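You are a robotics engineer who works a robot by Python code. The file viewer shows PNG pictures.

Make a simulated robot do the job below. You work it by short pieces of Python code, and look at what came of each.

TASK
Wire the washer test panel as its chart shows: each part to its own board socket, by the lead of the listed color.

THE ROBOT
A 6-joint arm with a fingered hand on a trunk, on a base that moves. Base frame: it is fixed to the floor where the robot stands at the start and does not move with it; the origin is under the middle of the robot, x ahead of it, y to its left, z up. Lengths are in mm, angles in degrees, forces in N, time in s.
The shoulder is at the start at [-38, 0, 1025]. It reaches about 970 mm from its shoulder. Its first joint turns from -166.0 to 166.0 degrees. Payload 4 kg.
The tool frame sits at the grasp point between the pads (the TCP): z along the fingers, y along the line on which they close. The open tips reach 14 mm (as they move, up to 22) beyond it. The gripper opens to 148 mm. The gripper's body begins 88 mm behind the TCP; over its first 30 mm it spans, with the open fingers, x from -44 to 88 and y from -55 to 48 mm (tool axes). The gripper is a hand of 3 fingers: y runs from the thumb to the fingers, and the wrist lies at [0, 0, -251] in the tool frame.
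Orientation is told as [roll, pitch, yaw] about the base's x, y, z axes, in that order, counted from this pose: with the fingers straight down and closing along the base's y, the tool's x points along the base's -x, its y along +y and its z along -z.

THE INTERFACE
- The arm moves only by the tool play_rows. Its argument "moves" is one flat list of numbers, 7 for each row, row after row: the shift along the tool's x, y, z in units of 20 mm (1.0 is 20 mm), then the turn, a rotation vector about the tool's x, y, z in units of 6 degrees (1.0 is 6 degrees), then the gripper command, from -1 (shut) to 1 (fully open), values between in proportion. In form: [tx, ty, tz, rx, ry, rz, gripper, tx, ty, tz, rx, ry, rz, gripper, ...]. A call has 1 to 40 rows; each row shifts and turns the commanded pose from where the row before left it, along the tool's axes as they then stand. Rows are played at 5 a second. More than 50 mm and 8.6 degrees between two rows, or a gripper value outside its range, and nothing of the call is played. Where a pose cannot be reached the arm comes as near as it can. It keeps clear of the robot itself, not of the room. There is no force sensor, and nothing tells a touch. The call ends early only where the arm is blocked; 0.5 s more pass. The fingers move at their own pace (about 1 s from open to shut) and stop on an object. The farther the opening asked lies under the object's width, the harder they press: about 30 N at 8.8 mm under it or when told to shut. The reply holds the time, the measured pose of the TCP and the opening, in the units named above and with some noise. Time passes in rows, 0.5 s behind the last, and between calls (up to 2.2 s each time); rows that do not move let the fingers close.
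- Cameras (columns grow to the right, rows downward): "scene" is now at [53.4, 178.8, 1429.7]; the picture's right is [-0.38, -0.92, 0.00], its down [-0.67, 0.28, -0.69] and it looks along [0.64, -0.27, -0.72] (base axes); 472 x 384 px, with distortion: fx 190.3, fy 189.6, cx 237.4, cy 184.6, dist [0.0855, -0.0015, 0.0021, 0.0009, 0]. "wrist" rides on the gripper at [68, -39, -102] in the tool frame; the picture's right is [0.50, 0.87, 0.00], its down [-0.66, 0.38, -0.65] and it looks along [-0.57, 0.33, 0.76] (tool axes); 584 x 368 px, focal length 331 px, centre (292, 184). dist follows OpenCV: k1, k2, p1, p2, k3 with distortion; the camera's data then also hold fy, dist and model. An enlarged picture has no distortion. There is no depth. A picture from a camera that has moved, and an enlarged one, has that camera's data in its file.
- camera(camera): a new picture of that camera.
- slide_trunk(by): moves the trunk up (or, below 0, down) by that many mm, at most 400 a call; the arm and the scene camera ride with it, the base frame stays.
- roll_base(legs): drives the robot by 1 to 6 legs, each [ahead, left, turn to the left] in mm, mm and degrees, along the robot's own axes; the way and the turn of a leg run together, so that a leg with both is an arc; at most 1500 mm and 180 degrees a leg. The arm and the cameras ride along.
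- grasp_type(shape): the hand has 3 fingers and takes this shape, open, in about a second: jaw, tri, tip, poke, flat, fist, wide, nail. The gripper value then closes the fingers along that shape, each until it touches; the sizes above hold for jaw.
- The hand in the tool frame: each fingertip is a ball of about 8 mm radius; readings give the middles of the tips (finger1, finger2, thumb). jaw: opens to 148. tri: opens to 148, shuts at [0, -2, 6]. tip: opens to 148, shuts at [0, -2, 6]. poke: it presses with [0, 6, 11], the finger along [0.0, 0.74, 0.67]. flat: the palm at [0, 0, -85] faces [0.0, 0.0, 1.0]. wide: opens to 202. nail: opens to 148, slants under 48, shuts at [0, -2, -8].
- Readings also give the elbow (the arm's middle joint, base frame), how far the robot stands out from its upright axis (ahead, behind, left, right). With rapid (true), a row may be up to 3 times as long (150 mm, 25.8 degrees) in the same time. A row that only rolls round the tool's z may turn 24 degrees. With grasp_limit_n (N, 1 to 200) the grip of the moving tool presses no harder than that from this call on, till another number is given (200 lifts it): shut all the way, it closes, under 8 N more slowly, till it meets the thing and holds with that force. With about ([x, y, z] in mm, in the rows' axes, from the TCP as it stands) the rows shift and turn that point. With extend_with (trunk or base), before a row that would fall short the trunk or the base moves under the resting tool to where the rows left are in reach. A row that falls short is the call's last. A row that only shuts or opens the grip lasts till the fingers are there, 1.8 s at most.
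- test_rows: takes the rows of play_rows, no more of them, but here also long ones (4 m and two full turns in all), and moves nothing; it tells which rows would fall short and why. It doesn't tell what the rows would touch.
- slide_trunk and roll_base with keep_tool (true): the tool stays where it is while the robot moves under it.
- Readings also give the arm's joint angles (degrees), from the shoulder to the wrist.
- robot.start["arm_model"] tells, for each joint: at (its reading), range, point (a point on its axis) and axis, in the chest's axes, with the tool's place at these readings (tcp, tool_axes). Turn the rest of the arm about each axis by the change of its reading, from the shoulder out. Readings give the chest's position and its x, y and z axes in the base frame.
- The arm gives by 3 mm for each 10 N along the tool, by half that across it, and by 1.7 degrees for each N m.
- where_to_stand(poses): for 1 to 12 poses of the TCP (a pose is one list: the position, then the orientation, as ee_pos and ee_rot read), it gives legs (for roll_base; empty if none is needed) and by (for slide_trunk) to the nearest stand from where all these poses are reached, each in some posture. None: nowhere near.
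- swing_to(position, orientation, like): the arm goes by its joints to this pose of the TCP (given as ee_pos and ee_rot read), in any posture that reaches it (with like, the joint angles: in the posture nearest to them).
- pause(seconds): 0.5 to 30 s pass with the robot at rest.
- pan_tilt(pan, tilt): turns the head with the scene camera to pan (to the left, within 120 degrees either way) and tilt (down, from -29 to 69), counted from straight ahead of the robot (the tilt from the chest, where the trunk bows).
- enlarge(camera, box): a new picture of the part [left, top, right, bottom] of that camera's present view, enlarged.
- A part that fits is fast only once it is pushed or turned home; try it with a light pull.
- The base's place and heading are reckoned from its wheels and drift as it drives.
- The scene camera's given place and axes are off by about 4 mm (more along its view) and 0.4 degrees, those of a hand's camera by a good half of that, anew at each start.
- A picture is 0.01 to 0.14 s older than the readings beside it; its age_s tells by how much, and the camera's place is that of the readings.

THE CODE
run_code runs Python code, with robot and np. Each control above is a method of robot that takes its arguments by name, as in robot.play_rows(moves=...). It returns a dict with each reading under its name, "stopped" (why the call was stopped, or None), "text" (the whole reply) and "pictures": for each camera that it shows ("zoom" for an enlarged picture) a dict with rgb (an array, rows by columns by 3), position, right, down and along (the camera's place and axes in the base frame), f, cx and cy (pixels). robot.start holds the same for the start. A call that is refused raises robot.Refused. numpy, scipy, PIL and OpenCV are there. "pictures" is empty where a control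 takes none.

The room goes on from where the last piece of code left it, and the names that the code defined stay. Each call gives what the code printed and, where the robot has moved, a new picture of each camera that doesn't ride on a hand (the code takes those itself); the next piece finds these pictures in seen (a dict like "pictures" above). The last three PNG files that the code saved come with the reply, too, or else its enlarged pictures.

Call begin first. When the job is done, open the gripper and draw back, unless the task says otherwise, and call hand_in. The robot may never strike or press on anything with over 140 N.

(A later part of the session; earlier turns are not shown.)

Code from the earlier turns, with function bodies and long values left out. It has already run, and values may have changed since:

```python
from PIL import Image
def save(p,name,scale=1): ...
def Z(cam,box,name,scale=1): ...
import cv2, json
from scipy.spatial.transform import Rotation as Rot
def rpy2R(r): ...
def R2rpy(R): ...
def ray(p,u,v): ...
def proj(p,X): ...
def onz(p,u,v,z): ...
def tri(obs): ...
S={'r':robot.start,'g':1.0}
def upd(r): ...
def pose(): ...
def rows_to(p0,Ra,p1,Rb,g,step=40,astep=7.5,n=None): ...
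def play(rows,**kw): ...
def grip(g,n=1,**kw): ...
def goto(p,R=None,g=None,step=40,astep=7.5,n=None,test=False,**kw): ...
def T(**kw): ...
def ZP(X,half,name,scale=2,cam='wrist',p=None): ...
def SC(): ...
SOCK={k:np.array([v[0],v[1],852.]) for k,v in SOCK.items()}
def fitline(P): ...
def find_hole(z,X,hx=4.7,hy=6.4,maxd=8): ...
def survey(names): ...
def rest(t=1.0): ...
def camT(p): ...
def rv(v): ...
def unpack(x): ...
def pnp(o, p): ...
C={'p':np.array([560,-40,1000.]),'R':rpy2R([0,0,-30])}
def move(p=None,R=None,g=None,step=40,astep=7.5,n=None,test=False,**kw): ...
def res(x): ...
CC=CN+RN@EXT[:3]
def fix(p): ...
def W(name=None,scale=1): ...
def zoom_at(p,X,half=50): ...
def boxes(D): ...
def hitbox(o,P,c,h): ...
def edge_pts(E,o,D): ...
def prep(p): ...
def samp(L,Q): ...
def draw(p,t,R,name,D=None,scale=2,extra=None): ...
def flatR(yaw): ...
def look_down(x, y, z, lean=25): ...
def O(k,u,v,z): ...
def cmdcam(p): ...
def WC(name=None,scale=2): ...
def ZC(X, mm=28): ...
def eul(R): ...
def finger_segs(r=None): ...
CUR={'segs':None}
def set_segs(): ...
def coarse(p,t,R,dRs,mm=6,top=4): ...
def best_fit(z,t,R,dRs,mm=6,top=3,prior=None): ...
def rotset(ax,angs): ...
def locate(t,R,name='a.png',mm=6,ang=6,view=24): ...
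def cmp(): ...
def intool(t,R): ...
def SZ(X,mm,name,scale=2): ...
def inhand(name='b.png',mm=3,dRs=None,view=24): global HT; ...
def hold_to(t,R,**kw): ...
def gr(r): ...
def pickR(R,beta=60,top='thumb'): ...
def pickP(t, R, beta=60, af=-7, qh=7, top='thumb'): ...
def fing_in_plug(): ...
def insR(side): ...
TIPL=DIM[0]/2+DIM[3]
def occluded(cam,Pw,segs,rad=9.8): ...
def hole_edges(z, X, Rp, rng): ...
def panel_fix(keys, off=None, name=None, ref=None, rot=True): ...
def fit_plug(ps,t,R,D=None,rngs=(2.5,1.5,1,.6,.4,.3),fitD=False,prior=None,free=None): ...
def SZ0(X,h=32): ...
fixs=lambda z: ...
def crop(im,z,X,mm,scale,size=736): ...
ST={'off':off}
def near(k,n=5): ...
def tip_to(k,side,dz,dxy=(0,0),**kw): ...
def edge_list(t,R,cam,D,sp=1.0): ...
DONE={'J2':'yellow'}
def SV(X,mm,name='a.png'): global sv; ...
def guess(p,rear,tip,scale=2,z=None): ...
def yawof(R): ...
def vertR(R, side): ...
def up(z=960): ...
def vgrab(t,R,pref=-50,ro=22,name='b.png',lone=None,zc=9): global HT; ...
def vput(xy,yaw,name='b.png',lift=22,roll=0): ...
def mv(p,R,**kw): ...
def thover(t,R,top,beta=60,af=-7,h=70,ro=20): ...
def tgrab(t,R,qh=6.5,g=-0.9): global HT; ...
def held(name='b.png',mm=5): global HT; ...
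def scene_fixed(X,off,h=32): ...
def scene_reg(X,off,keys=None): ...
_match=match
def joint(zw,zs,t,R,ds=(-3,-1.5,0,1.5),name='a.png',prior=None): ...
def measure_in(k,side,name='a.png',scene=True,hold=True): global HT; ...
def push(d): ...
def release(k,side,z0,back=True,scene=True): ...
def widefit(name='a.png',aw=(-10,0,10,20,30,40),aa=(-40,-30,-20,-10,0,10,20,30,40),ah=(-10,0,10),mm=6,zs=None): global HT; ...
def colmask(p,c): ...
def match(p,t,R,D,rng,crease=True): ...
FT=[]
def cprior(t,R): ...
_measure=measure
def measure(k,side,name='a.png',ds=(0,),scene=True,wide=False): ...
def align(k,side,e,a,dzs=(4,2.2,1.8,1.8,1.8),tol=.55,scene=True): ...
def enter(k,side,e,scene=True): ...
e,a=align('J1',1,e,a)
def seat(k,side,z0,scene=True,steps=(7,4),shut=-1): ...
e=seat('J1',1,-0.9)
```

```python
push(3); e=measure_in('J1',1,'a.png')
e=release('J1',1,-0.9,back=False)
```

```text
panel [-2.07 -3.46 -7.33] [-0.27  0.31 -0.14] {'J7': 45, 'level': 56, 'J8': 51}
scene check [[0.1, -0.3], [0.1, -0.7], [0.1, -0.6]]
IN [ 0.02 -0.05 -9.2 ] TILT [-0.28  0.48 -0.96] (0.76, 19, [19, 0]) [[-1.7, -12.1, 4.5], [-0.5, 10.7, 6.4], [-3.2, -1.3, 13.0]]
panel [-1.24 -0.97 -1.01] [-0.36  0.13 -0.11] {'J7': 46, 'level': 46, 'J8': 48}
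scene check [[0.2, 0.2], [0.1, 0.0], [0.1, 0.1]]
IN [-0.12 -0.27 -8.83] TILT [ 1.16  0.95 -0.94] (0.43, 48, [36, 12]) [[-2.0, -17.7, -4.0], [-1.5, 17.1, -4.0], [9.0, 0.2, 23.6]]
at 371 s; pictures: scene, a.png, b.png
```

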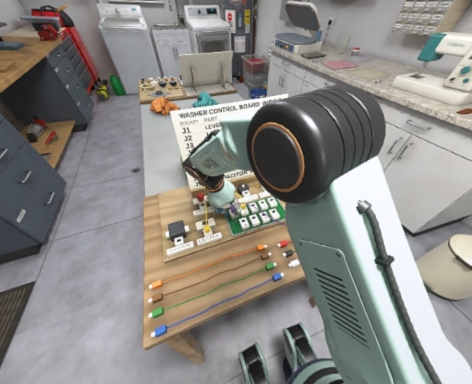

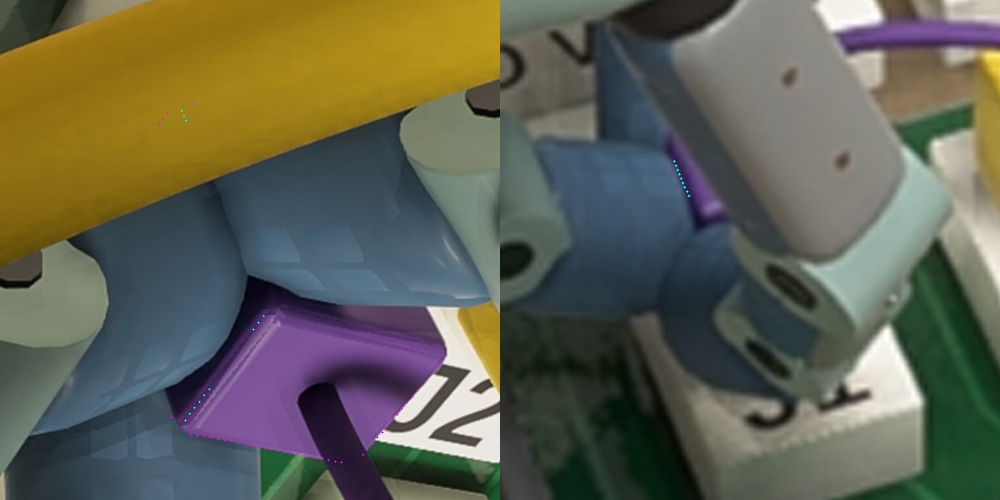

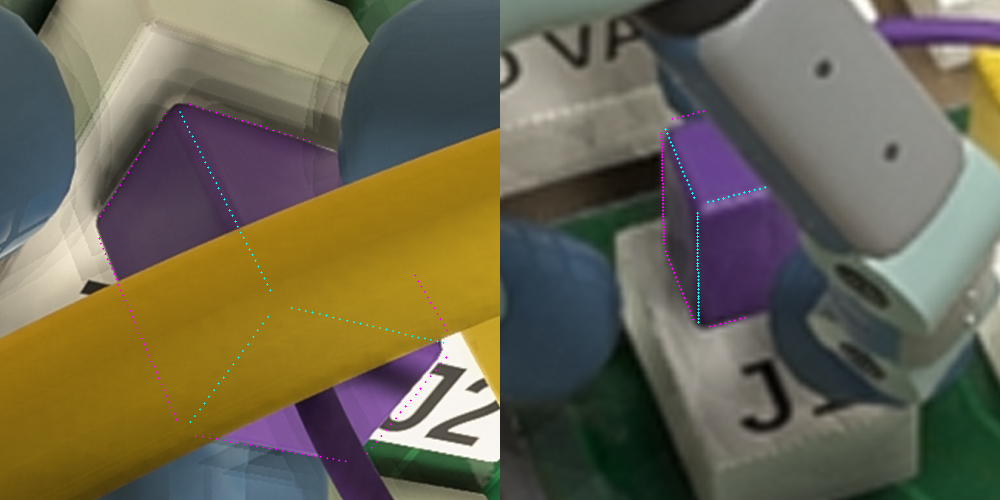

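```python
def check(k,col,name='b.png'):
    # seated depth from the scene camera alone
    CUR['segs']=None; ST['off']=np.zeros(3); c0=ST.get('col'); ST['col']=col
    zs=scene_reg(SOCK[k]+[0,0,10],np.zeros(3)); X=SOCK[k]; Ri=insR(1); res=[]
    def pr(t,R):
        e=t+R[:,0]*(TIPL-4)-X; return np.r_[e[:2]/.1,np.degrees(Rot.from_matrix(R@Ri.T).as_rotvec())/.5]
    for dz in (-9.6,-8,-6):
        t,R,_,q=fit_plug([zs],X+[0,0,TIPL+dz],Ri,rngs=(1.5,1.2,1,.6,.4),prior=pr); res.append((q[1],t,R,q))
    res.sort(key=lambda a:-a[0]); _,t,R,q=res[0]; ST['col']=c0
    print(k,'depth',(t+R[:,0]*TIPL-X),np.degrees(Rot.from_matrix(R@Ri.T).as_rotvec()),q)
    return crop(draw(zs,t,R,None,scale=6),zs,t+R[:,0]*8,30,6,400)
move(C['p']+[0,10,20],step=10); move(C['p']+[0,15,60],step=15); move(C['p']+[-120,0,30],step=20)
mv([480,60,1000],[0,0,-120]); mv([470,-250,1000],[0,0,-30]); rest(.5)
DONE['J1']='purple'
Image.fromarray(np.hstack([check(k,c) for k,c in DONE.items()])).save('b.png')
SV([600,-40,860],190);
```

```text
scene check [[0.1, 0.1], [0.2, 0.0], [0.1, -0.1], [0.0, 0.1], [0.1, 0.0], [0.0, 0.1], [0.2, -0.0], [0.2, 0.0]]
J2 depth [ 0.03  0.03 -9.32] [-0.26 -0.07 -0.09] (0.65, 57, [57])
scene check [[-0.1, -0.2], [-0.0, -0.1]]
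lid depth [-0.01 -0.04 -8.72] [ 0.07  0.2  -0.4 ] (0.69, 61, [61])
scene check [[0.2, 0.0], [0.1, -0.0], [-0.1, 0.1], [0.2, 0.1], [0.0, 0.1], [0.1, 0.0], [0.0, 0.1]]
J1 depth [ 0.02 -0.01 -8.99] [ 0.89 -0.54 -0.04] (0.59, 52, [52])
at 381 s; pictures: scene, b.png, a.png
```

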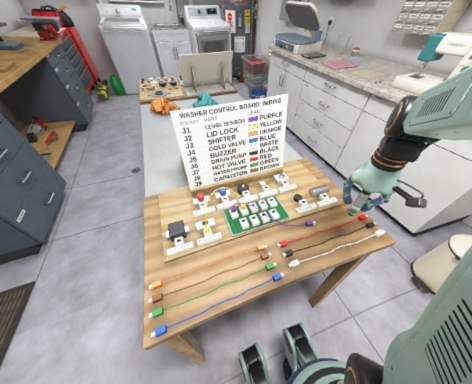

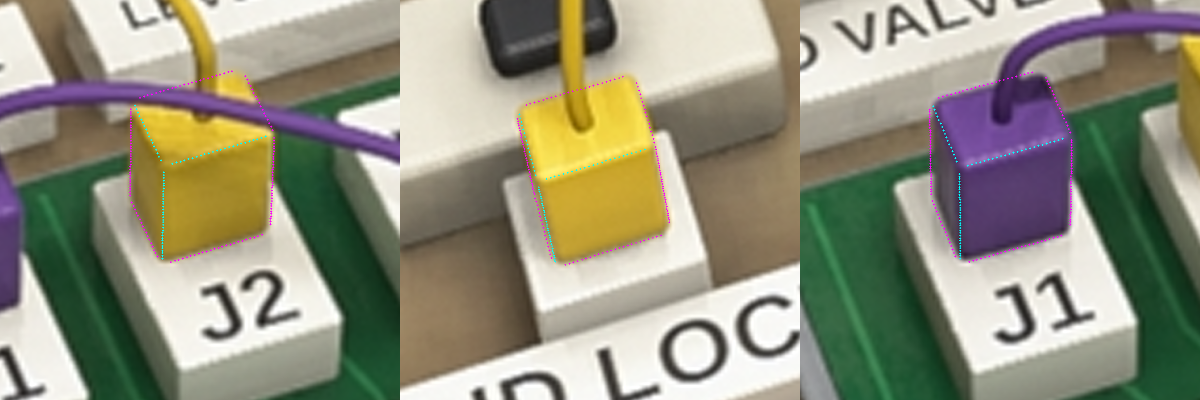

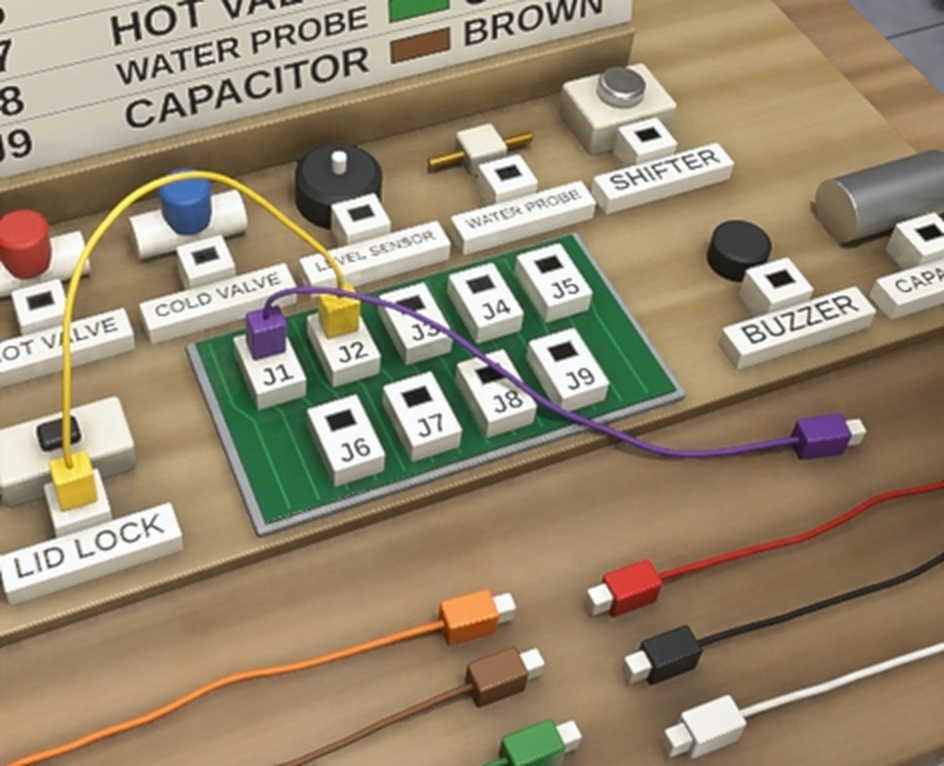

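```python
t,R=guess(sv,(797,440),(863,431)); ST['col']='purple'; FT.clear()
t,R=vgrab(t,R,name='c.png')
t,R=vput([529,-180],-80)
t,R=thover(t,R,'thumb',beta=60); WC('c.png');
```

```text
[ 539.81 -202.98  828.2 ] -101.3 34.9
plug [ 539.65 -204.08  828.63] [  -0.41   -0.61 -101.5 ] (1.0, 101, [101])
plug [ 539.7  -203.55  830.2 ] [   0.51   -0.82 -101.77] (0.94, 80, [80])
in hand [-3.29  3.94  6.39] a [-0.27 -0.96 -0.04] h [ 0.02  0.03 -1.  ] (1.0, 41, [41]) [[11.2, 6.9, 4.5], [-14.9, 7.6, 4.5], [0.0, -15.3, 6.0]]
[   0.65   -2.11 -115.87]
plug [ 527.06 -181.19  828.62] [ -0.29  -0.68 -85.4 ] (0.93, 91, [91])
plug [ 528.82 -181.78  828.33] [ -2.13  -0.76 -85.74] (0.91, 53, [53])
at 400 s; pictures: scene, b.png, a.png, c.png
```

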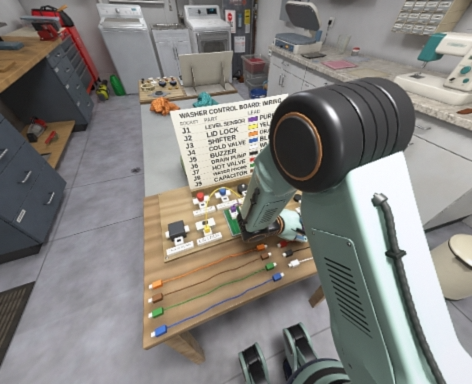

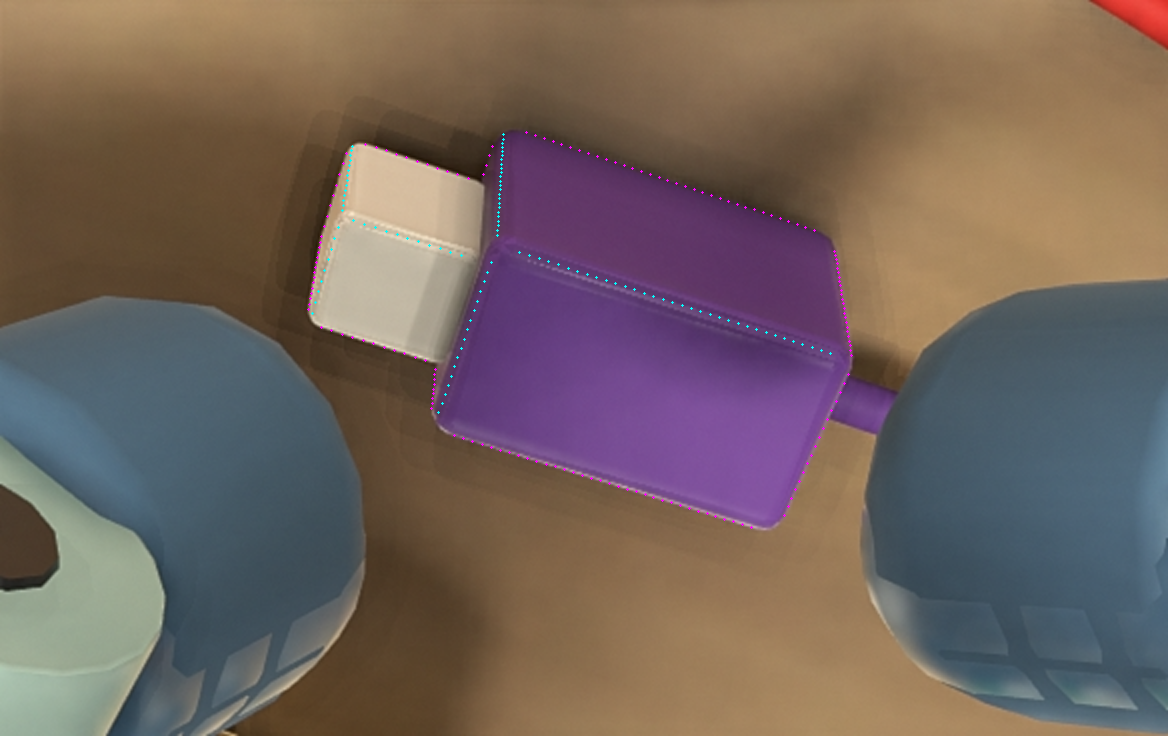

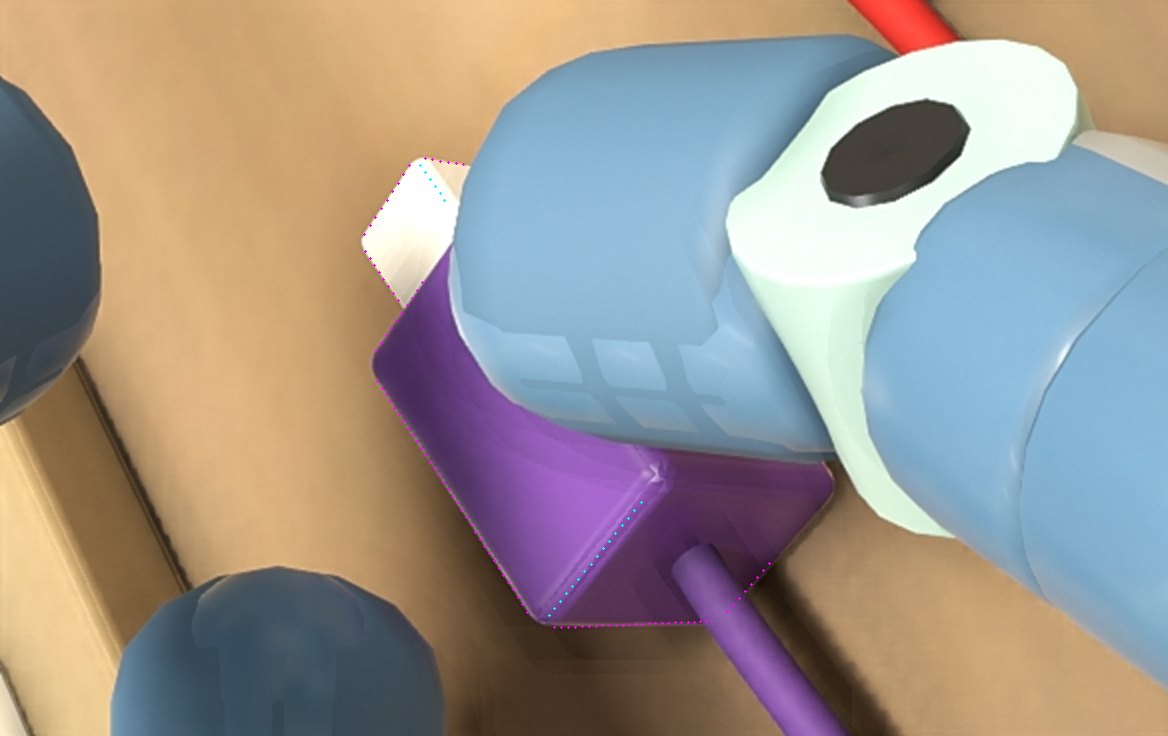

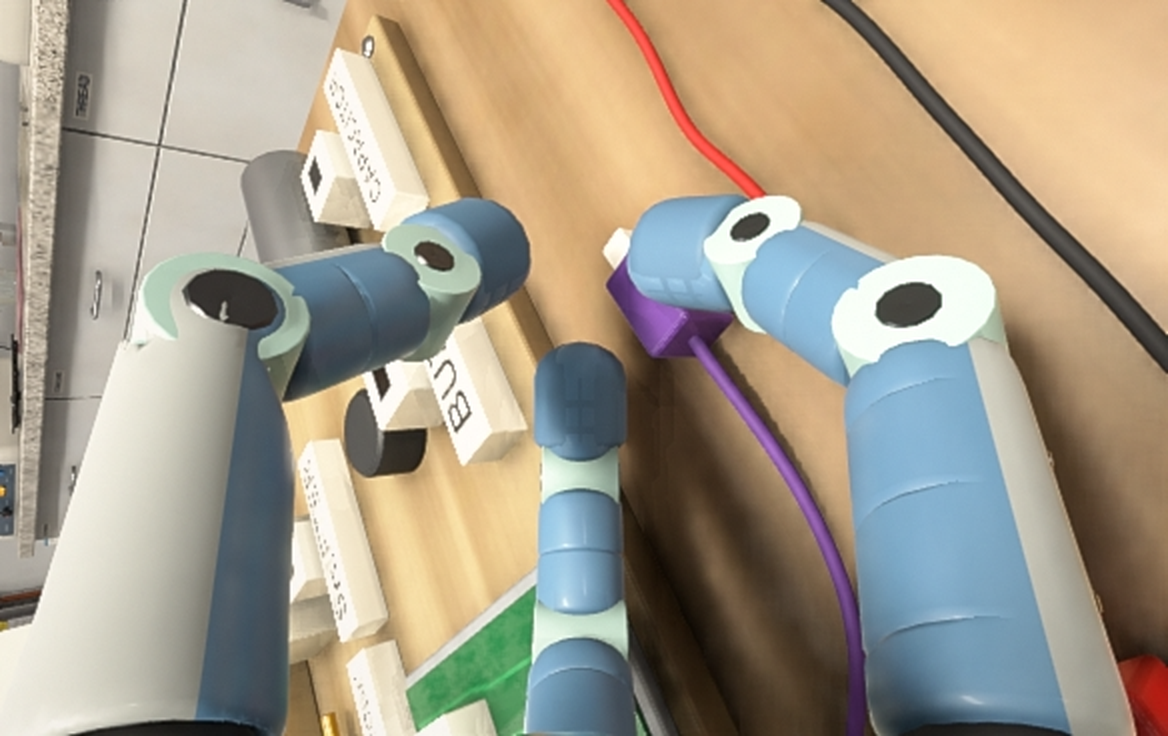

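```python
def good():
    f=np.array(fing_in_plug()); sd=[i for i in range(3) if i!=ST['top']]
    return f[sd,2].max()<6.5 and f[ST['top'],2]<17.2 and S['r']['gripper_width']>8.3
o=tgrab(t,R,g=-0.9,qh=6)
if o is not None and good():
    ST['off']=np.array([0.,-1,0])
    hold_to([545,-160,895],flatR(-90),step=25); hold_to([600,-150,915],insR(-1))
    hold_to([720,-110,915],insR(-1),step=20); tip_to('level',-1,35,step=15); tip_to('level',-1,9,step=12); rest(.5)
    e,a=measure('level',-1,wide=True); SV([680,-20,880],150,'c.png')
```

```text
plug [ 528.18 -182.08  828.51] [  0.28  -0.87 -87.3 ] (0.94, 80, [80])
plug [ 529.14 -182.7   826.52] [ -0.01  -1.58 -87.3 ] (0.96, 72, [72])
open [[-7.5, -17.2, 2.1], [-8.5, 14.4, 1.8], [6.5, -1.1, 25.4]]
held [ 0.46  3.38 11.14] lean 25.5 [[-5.3, -12.0, 0.9], [-5.6, 11.3, 1.2], [-0.9, -0.3, 14.3]] 10.6
panel [-0.95 -2.64  0.82] [-0.03 -0.02  0.04] {'level': 38, 'probe': 38}
scene check [[0.2, 0.1], [0.0, 0.2], [0.1, 0.1], [0.0, 0.2], [0.1, 0.1], [0.1, 0.1], [0.0, -0.0]]
TIP [0.44 4.68 7.95] TILT [ 4.48  1.2  -0.27] fingers [[-6.1, -13.1, 1.3], [-5.9, 12.5, 1.8], [-3.0, 0.4, 14.0]] w 8.9
   q (0.63, 72, [31, 41])
at 416 s; pictures: scene, b.png, a.png, c.png
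```

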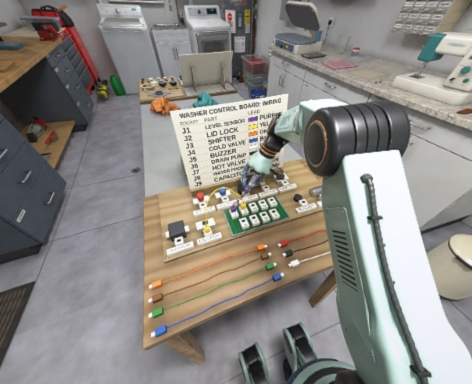

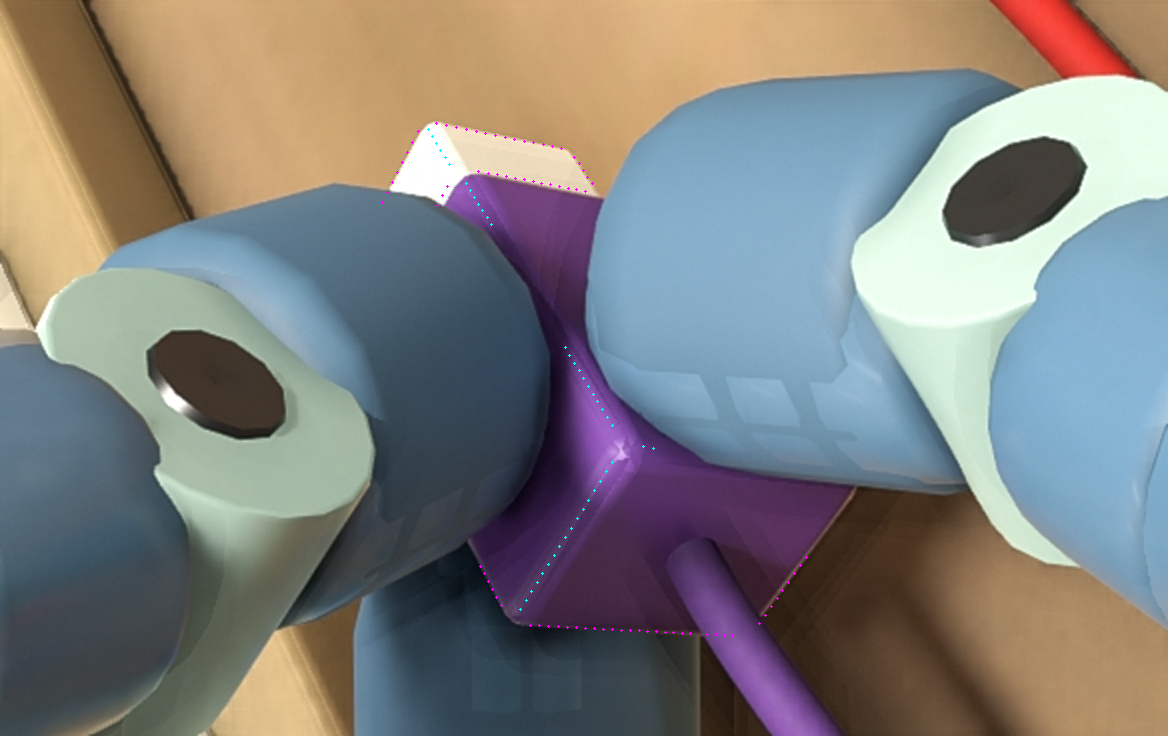

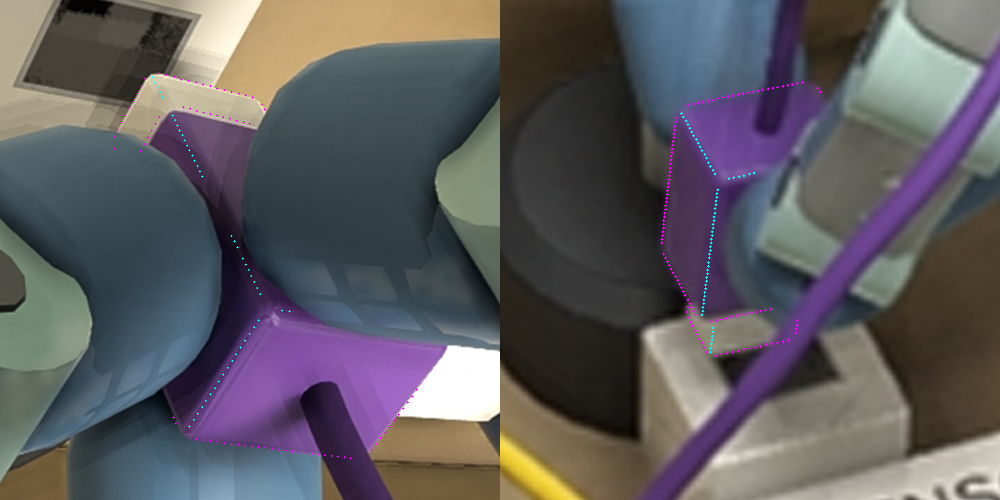

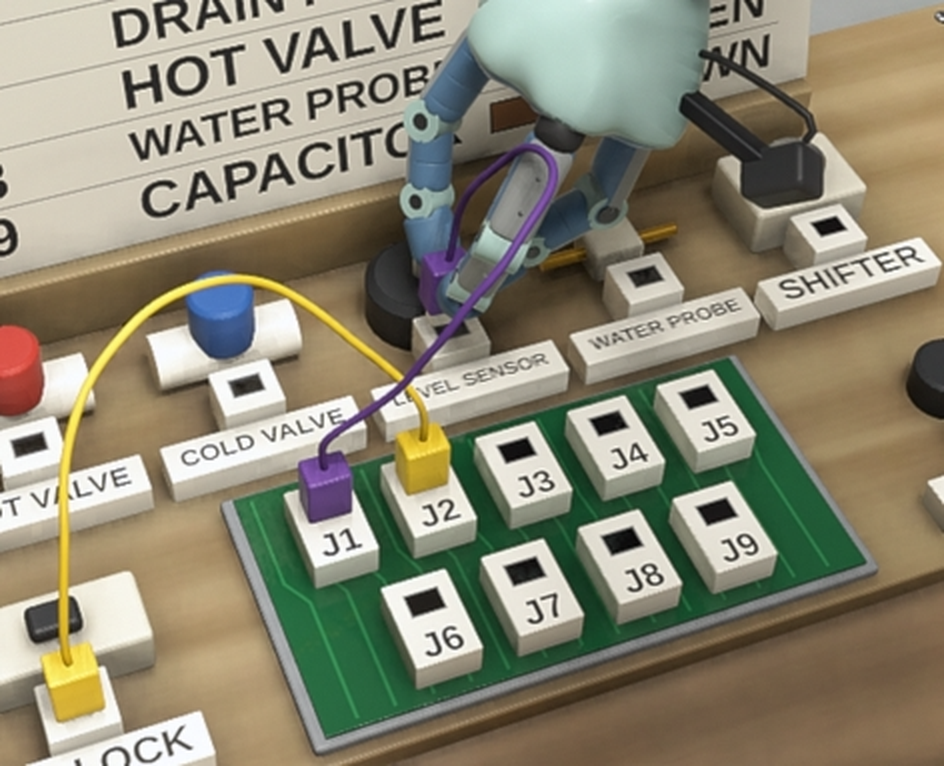

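```python
ST['pw']=1.5
e,a=align('level',-1,e,a); z0=ST['off'][2]
if np.abs(e[:2]).max()<.7: e=enter('level',-1,e)
```

```text
panel [-1.85 -2.42  0.23] [-0.3  -0.03  0.27] {'level': 32, 'probe': 56}
scene check [[0.1, 0.1], [0.0, 0.2], [0.2, 0.1], [0.0, 0.2], [0.1, 0.2], [0.1, 0.1], [0.1, 0.1]]
TIP [0.92 0.64 4.15] TILT [ 1.61  0.1  -1.61] fingers [[-5.4, -12.6, 1.4], [-5.5, 12.9, 0.5], [-2.5, 0.5, 16.2]] w 7.8
   q (0.69, 77, [35, 42])
panel [-1.07 -1.76 -0.18] [-0.31 -0.03  0.27] {'level': 25, 'probe': 54}
scene check [[0.2, 0.1], [0.0, 0.2], [0.2, 0.1], [0.0, 0.2], [0.1, 0.2], [0.1, 0.1], [-0.0, 0.1]]
TIP [-0.44 -0.43  2.53] TILT [ 1.49  0.17 -1.62] fingers [[-5.5, -12.7, 1.5], [-5.6, 12.8, 0.6], [-2.5, 0.4, 16.3]] w 7.8
   q (0.62, 69, [35, 34])
panel [-1.27 -1.07 -0.24] [-0.03  0.02  0.04] {'probe': 56}
scene check [[-0.1, 0.0], [-0.0, 0.0], [-0.2, 0.0], [-0.2, 0.0], [-0.1, 0.0], [-0.2, -0.0]]
IN [-0.04 -0.11 -4.22] TILT [ 1.62  1.02 -1.11] (0.46, 39, [26, 13]) [[-4.5, -12.0, 1.5], [-5.4, 11.9, 2.5], [-1.7, -0.4, 17.4]]
at 420 s; pictures: scene, a.png, b.png
```

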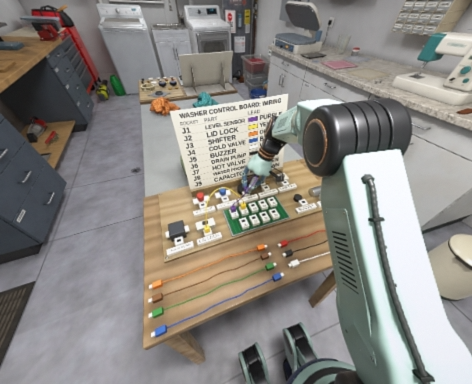

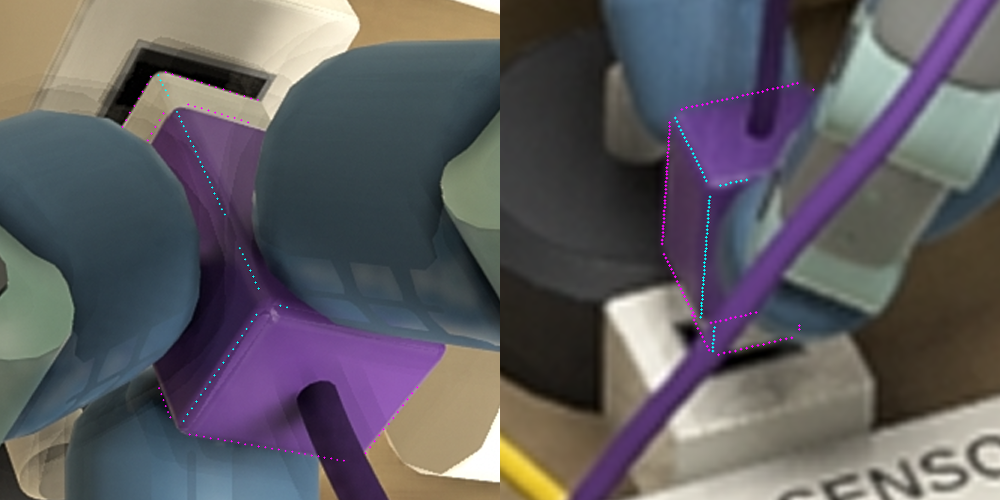

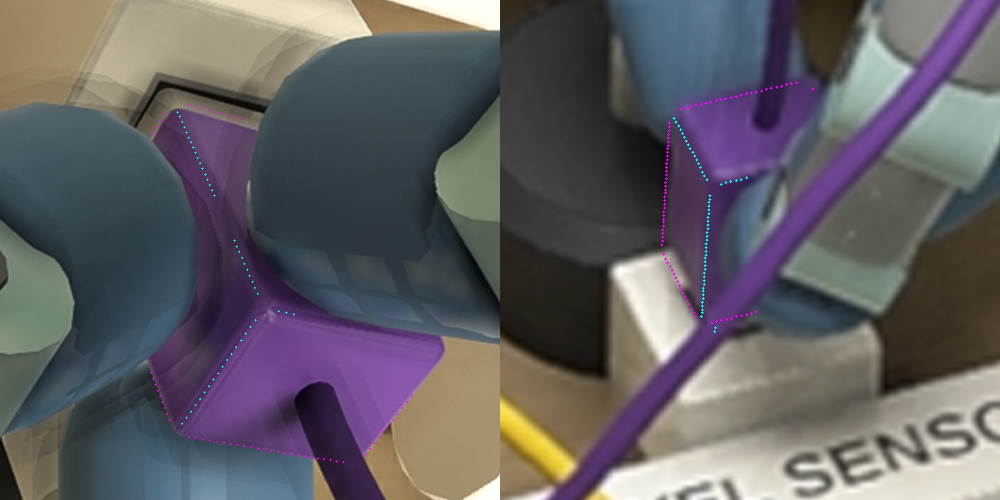

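```python
def seat(k,side,z0,scene=True,steps=(7,4.5),shut=-1):
    grip(shut,2); last=None
    for d in steps:
        push(d); e=measure_in(k,side,'a.png',scene=scene)
    for i in range(2):
        z1=ST['off'][2]; e0=e; push(2); e=measure_in(k,side,'a.png',scene=scene)
        if e[2]>e0[2]-.6 and e[2]<-8.3: break
    print('arm give',round(z0-ST['off'][2],1)); return e
e=seat('level',-1,z0,steps=(6,4))
```

```text
panel [-1.13 -0.64 -2.11] [-0.02  0.02  0.06] {'probe': 56}
scene check [[-0.2, -0.1], [-0.3, 0.0], [-0.2, -0.0], [-0.3, -0.0], [-0.3, -0.0], [-0.3, -0.1], [-0.3, 0.1]]
IN [ 0.01 -0.1  -5.74] TILT [ 0.93  0.04 -0.61] (0.59, 48, [18, 30]) [[-2.9, -11.9, 5.7], [-2.8, 11.5, 4.8], [-2.3, 0.1, 14.2]]
panel [-0.85 -0.64 -2.66] [-0.03  0.02  0.05] {'probe': 56}
scene check [[-0.2, 0.0], [-0.3, 0.1], [-0.3, -0.0], [-0.3, -0.0], [-0.4, 0.0], [-0.3, -0.0], [-0.5, 0.1]]
IN [-0.01 -0.05 -8.71] TILT [ 0.29 -0.68 -0.16] (0.57, 46, [18, 28]) [[-2.5, -11.9, 5.9], [-3.5, 11.6, 5.7], [-3.0, -0.2, 13.4]]
panel [ 0.68 -1.   -5.19] [-0.2  -0.18  0.15] {'J2': 14, 'probe': 42}
scene check [[-0.3, 0.0], [-0.3, 0.1], [-0.3, -0.1], [-0.3, -0.0], [-0.4, 0.0], [-0.3, -0.0], [-0.6, 0.1]]
IN [-0.   -0.01 -9.9 ] TILT [ 0.13 -0.   -0.18] (0.82, 46, [9, 37]) [[-4.0, -13.7, 5.6], [-5.4, 9.7, 5.5], [-5.0, -1.2, 12.5]]
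panel [ 0.78 -0.79 -6.71] [-0.18 -0.16  0.12] {'J2': 13, 'probe': 42}
scene check [[-0.4, -0.0], [-0.6, 0.1], [-0.5, -0.0], [-0.5, -0.0], [-0.6, -0.0], [-0.6, -0.1], [-0.6, 0.1]]
IN [-0.   -0.02 -9.99] TILT [ 0.06  0.04 -0.09] (0.82, 45, [8, 37]) [[-3.8, -13.4, 5.8], [-5.0, 9.6, 5.7], [-4.6, -1.3, 12.7]]
arm give 6.5
at 425 s; pictures: scene, a.png
```

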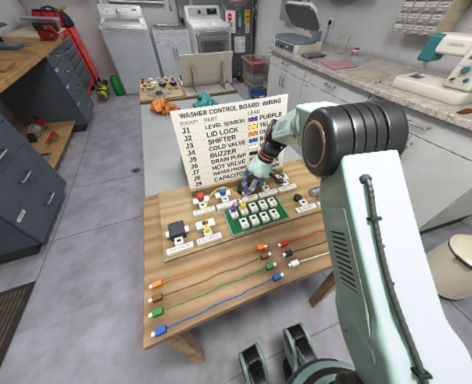

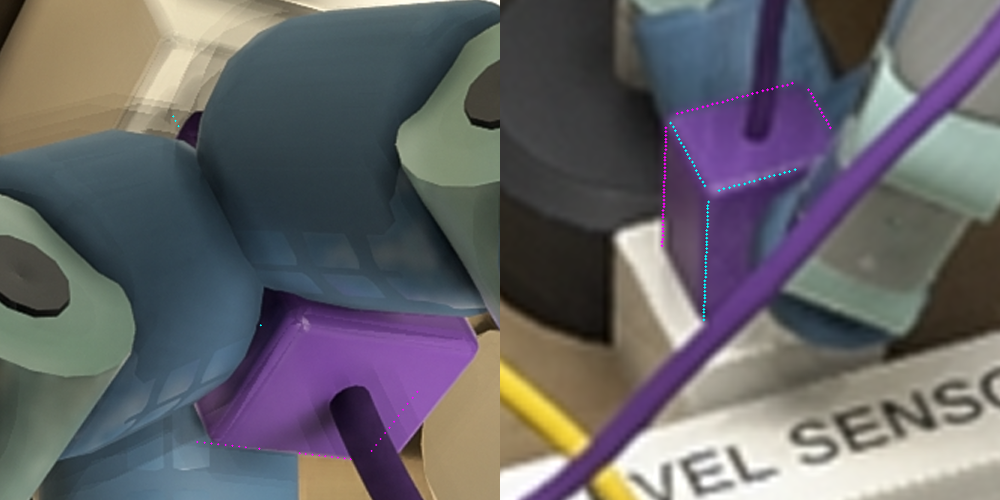

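```python
def near(k,n=5): return [j for j in sorted(SOCK,key=lambda j:np.linalg.norm(SOCK[j]-SOCK[k])) if j not in DONE][:n]
ST['off']=np.array([-0.8,-0.5,-5.6])
e=release('level',-1,z0,back=False)
move(C['p']+[0,-10,15],step=10); move(C['p']+[0,-60,50],step=15); move(C['p']+[-30,-60,60],step=20)
mv([500,-280,1020],[0,0,-30]); rest(.5)
DONE['level']='purple'
Image.fromarray(np.hstack([check(k,c) for k,c in DONE.items()])).save('b.png')
SV([600,-20,860],190);
```

```text
panel [-1.58 -1.94  0.46] [-0.03  0.02  0.04] {'probe': 56}
scene check [[0.1, 0.1], [0.1, 0.2], [0.2, 0.1], [0.0, 0.2], [0.1, 0.1], [0.1, 0.1], [-0.1, 0.1]]
IN [ -0.03   0.03 -10.58] TILT [-0.65 -0.02  0.34] (0.75, 63, [39, 24]) [[-4.4, -17.5, -2.3], [-3.9, 18.3, -0.3], [6.0, 0.2, 26.1]]
scene check [[0.0, -0.0], [0.1, 0.1], [0.1, -0.0], [0.0, -0.1], [0.1, -0.1], [0.0, -0.0], [0.0, -0.0], [0.1, -0.0], [0.1, -0.0]]
J2 depth [ 0.01  0.01 -9.79] [-0.24  0.07 -0.07] (0.84, 62, [62])
scene check [[-0.2, -0.2], [-0.0, -0.1]]
lid depth [-0.01 -0.05 -8.66] [ 0.06  0.15 -0.36] (0.68, 60, [60])
scene check [[0.1, -0.0], [0.1, 0.1], [0.0, -0.1], [0.1, 0.0], [0.1, -0.0], [0.1, 0.0], [0.1, 0.1], [0.1, 0.1]]
J1 depth [ 0.04  0.02 -9.09] [-0.16 -0.26 -0.13] (0.55, 48, [48])
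scene check [[0.1, 0.1], [0.0, 0.1], [0.0, 0.1], [0.2, 0.1], [0.1, 0.2], [0.1, 0.1], [0.2, 0.1], [0.2, 0.2]]
level depth [ 0.04  0.03 -9.12] [-0.63  0.03 -0.06] (0.77, 68, [68])
at 434 s; pictures: scene, b.png, a.png
```

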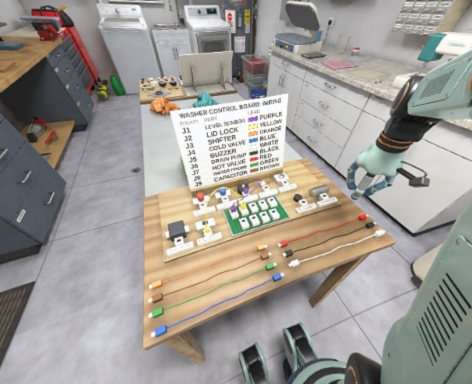

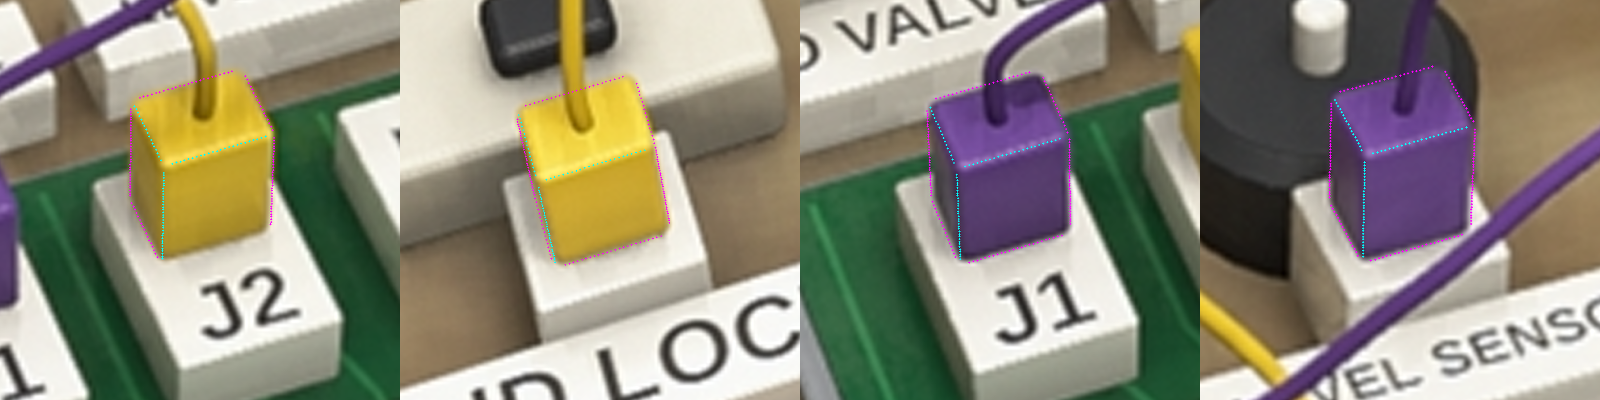

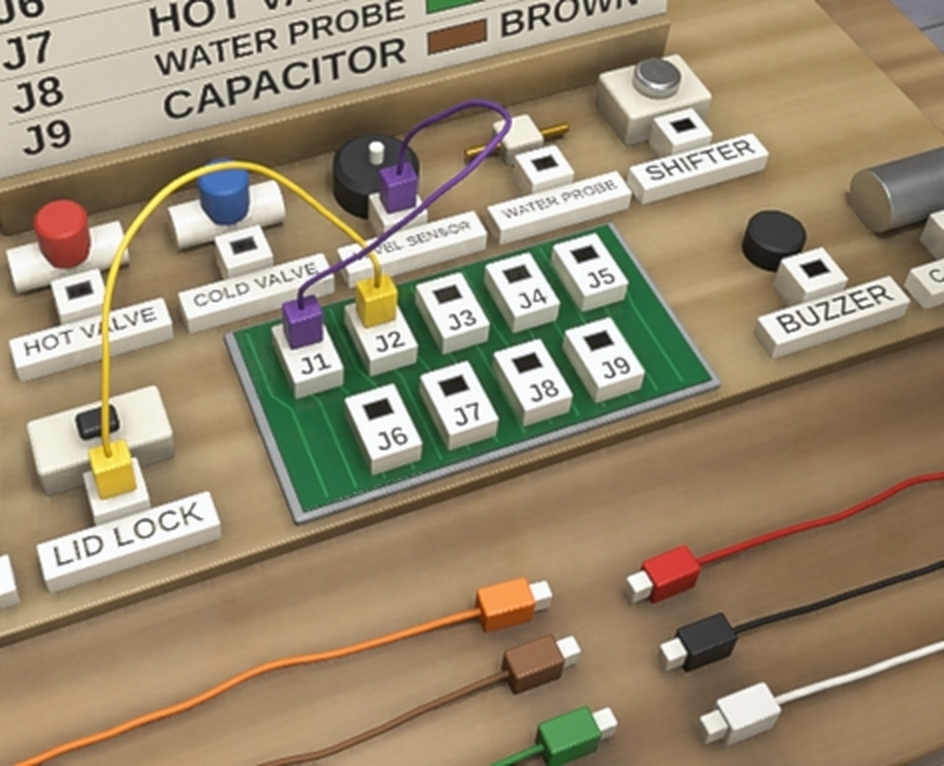

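```python
def lowR(yaw=0,pitch=-38): return rv([0,0,np.radians(yaw)])@rv([0,np.radians(pitch),0])@rpy2R([0,0,-30])
def strip(keys,name,mm=9,cols=2):
    ims=[]
    for k in keys:
        z=ZC(SOCK[k]+[-5,0,3],mm); im=crop(cv2.resize(z['rgb'],None,fx=3,fy=3,interpolation=cv2.INTER_CUBIC),z,SOCK[k]+[-5,0,3],17,3,560)[120:440]
        im=im.copy(); cv2.putText(im,k,(5,25),0,.9,(255,0,255),2); ims.append(im)
    while len(ims)%cols: ims.append(ims[0]*0)
    Image.fromarray(np.vstack([np.hstack(ims[i:i+cols]) for i in range(0,len(ims),cols)])).save(name)
mv([530,100,960],lowR(0,-30),g=1); mv([545,100,890],lowR(0,-32)); rest(.5); print(C['p']+C['R']@CC)
WC('a.png'); strip(['lid','J1','J2','level'],'b.png')
```

```text
[424.76 100.4  936.83]
at 438 s; pictures: scene, a.png, b.png
```

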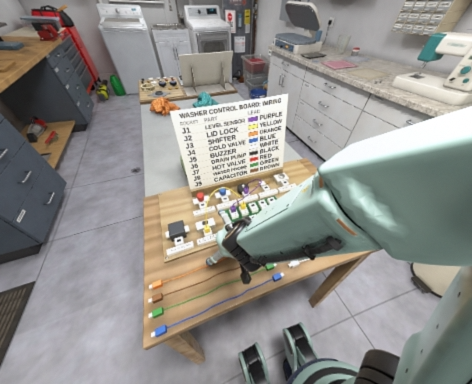

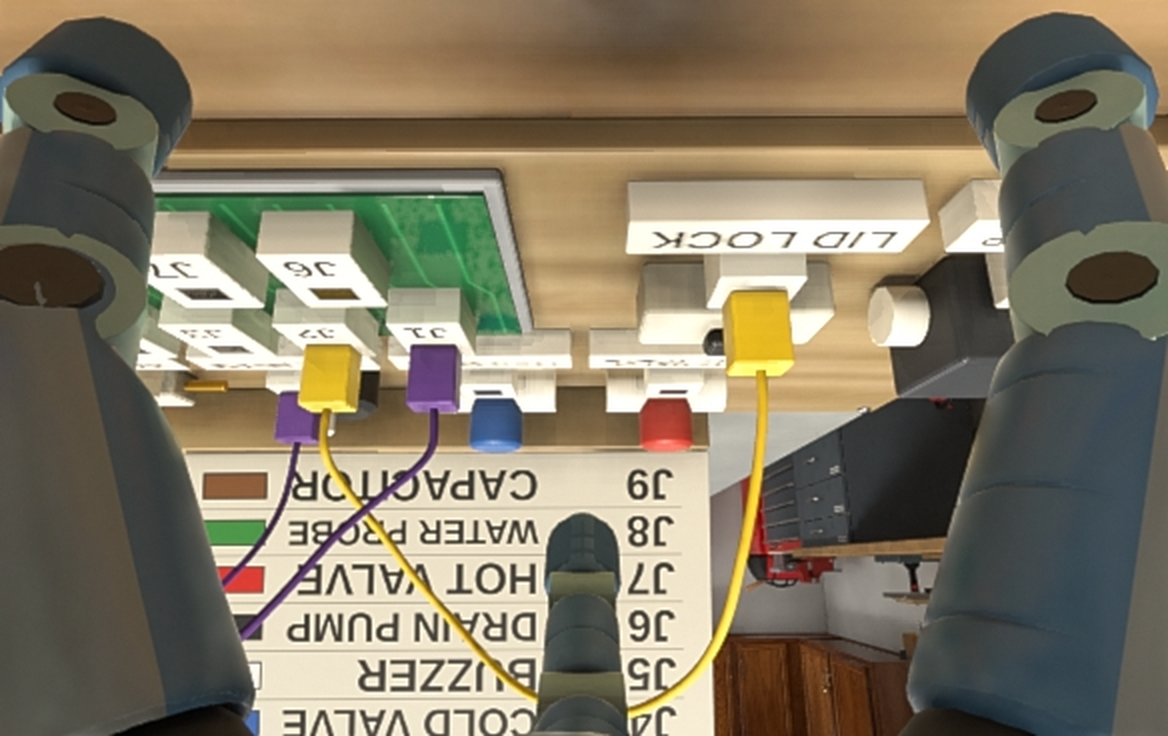

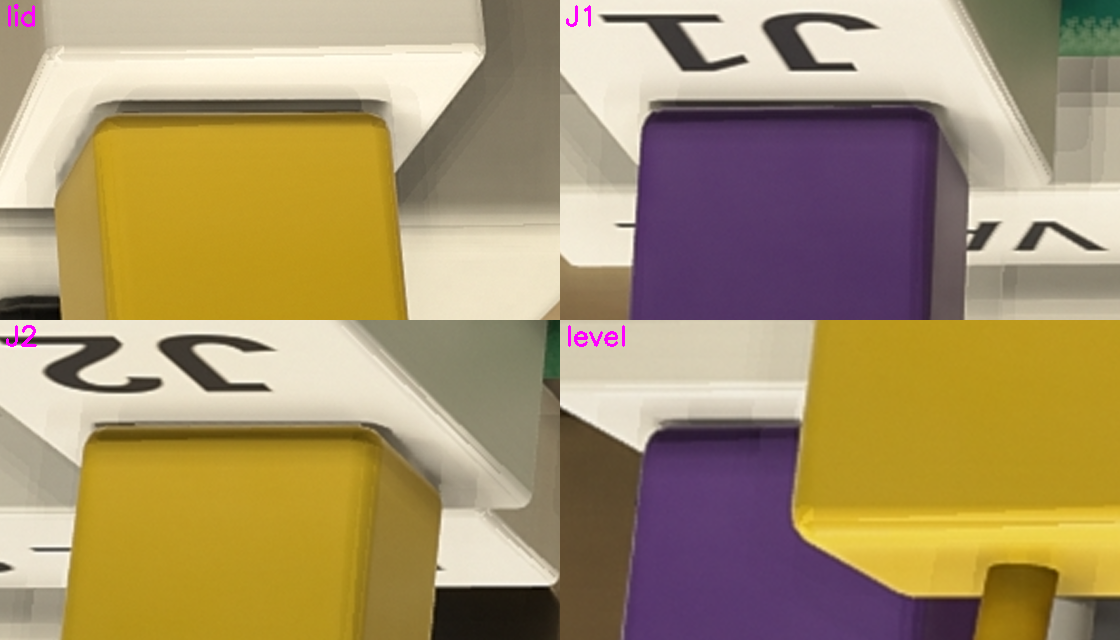

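```python
ST['col']='yellow'; FT.clear()
mv([540,120,960],lowR(0,-20)); mv([560,165,960],[0,0,-60],g=gr(23))
# come in low from the left, so the cable enters between the two fingers
k='lid'; Rt=rv([np.radians(-8),0,0])@rpy2R([0,0,-60]); ST['top']=0
mv([575,200,930],Rt); mv([618,185,915],Rt,step=15); mv([618,162,895],Rt,step=10); rest(.5)
ST['off']=np.array([0,-1.,0]); HT=intool(SOCK[k]+ST['off']+[0,0,TIPL-9.3],insR(1))
e=measure_in(k,1,'b.png'); WC('a.png');
```

```text
panel [-1.56 -2.29 -0.97] [-0.04  0.1  -0.03] {'hot': 56, 'cold': 19}
scene check []
IN [ 0.27 -0.33 -7.78] TILT [-0.58  0.23 -0.42] (0.65, 76, [58, 18]) [[-19.3, -1.8, 29.9], [-23.7, -20.5, -4.7], [-23.9, 18.5, -4.3]]
at 445 s; pictures: scene, b.png, a.png
```

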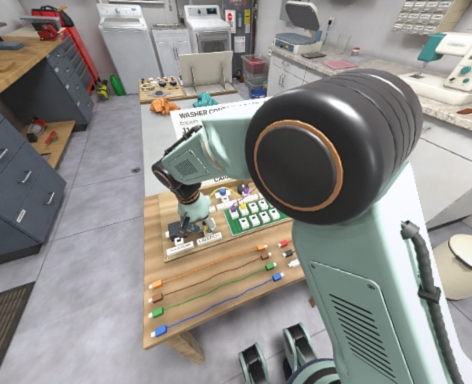

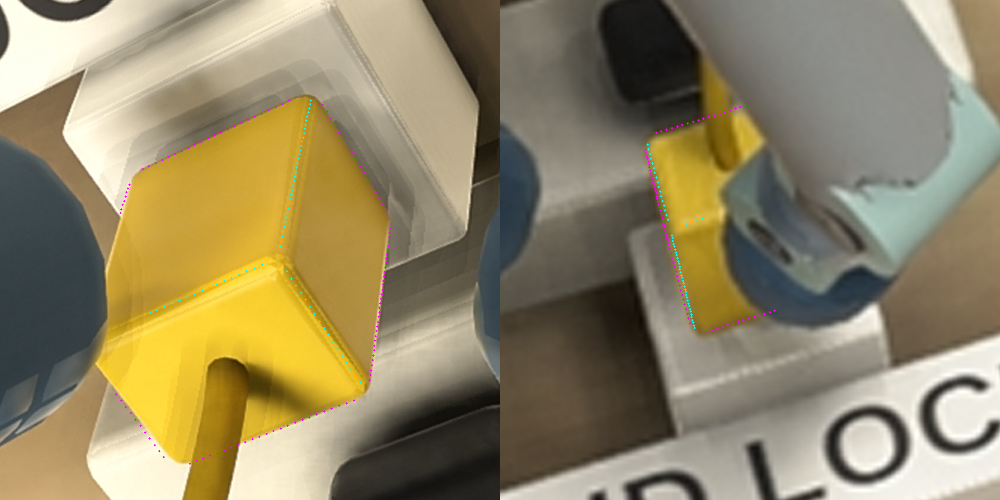

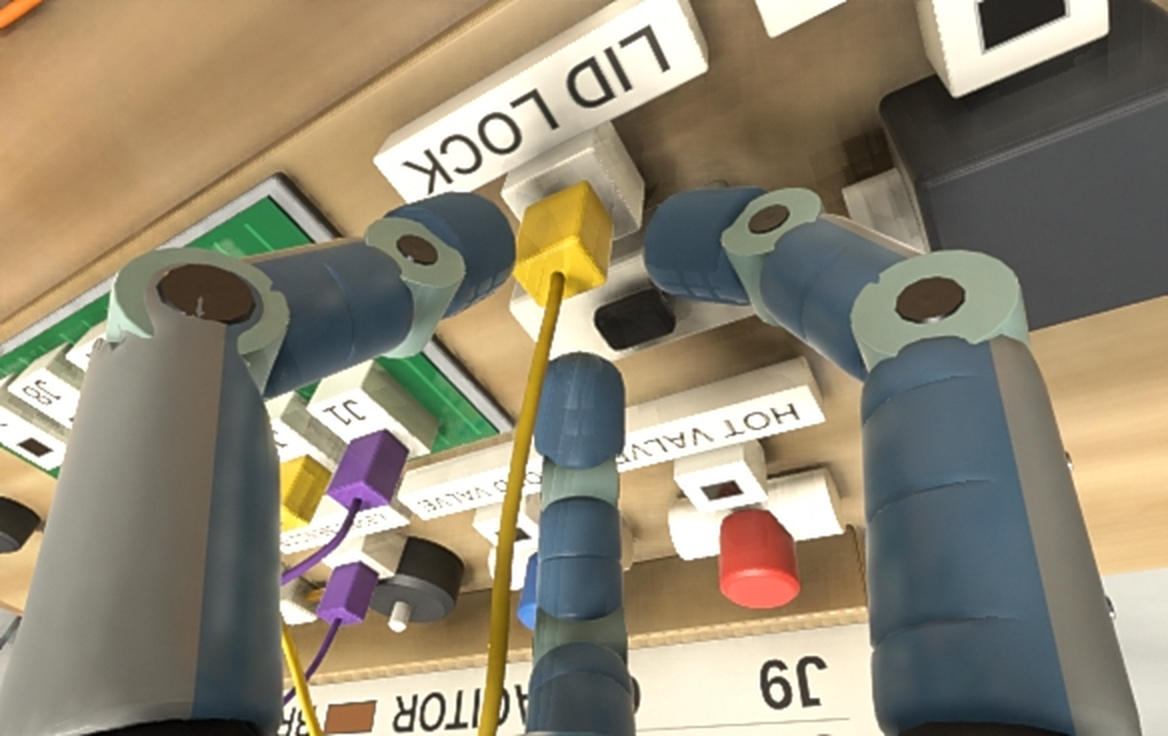

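```python
f=np.array(fing_in_plug()).mean(0); d=insR(1)@(np.array([-4.5,0,1.5])-f); print(d)
move(C['p']+[d[0],d[1],0]); move(C['p']+[0,0,d[2]],step=8); rest(.5)
HT=intool(SOCK[k]+ST['off']+[0,0,TIPL-8.5],insR(1)); e=measure_in(k,1,'a.png'); z0=ST['off'][2]
grip(-1,2); rest(.5); e=measure_in(k,1,'a.png')
push(6); e=measure_in(k,1,'a.png')
move(C['p']+[0,0,5]); ST['off'][2]+=4.5; grip(gr(22)); rest(.5); e=measure_in(k,1,'a.png')
move(C['p']+[0,5,30],step=10); move(C['p']+[0,40,30],step=15); mv([560,200,960],[0,0,-40])
mv([530,100,960],lowR(0,-30),g=1); mv([545,100,890],lowR(0,-32)); rest(.5)
strip(['lid','J1','J2','level'],'b.png')
```

```text
[ -1.26  -5.47 -17.8 ]
panel [-1.04 -2.1  -0.94] [-0.04  0.42 -0.07] {'drain': 49, 'hot': 56, 'cold': 28}
scene check []
IN [ 0.35 -0.6  -9.14] TILT [-0.54  1.06 -0.38] (0.91, 128, [83, 45]) [[-2.7, 0.3, 24.6], [-7.4, -18.3, -9.9], [-7.1, 20.6, -9.5]]
panel [-0.95 -2.06  0.18] [-0.13  0.51 -0.02] {'drain': 49, 'hot': 56, 'cold': 24, 'J8': 56}
scene check []
IN [ 0.14  0.01 -8.05] TILT [ 0.94 -0.8  -0.5 ] (0.71, 35, [23, 12]) [[-2.7, 0.5, 13.2], [-3.2, -11.7, -2.7], [-5.2, 10.9, -4.2]]
panel [-1.35 -2.41 -5.04] [-0.1   0.62 -0.04] {'drain': 50, 'hot': 56, 'cold': 15, 'J8': 56}
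scene check []
IN [ 0.13  0.02 -7.97] TILT [ 0.94 -0.52 -0.7 ] (0.61, 31, [25, 6]) [[-1.8, 0.3, 13.5], [-3.8, -11.6, -3.4], [-4.2, 10.6, -4.0]]
panel [-1.42 -2.16 -1.01] [-0.03  0.4  -0.08] {'drain': 48, 'hot': 56, 'cold': 17}
scene check []
IN [ 0.33 -0.47 -8.95] TILT [1.12 1.11 0.67] (0.83, 105, [76, 29]) [[-0.3, -0.2, 24.2], [-6.0, -18.6, -8.7], [-6.1, 19.7, -8.2]]
at 460 s; pictures: scene, a.png, b.png
```

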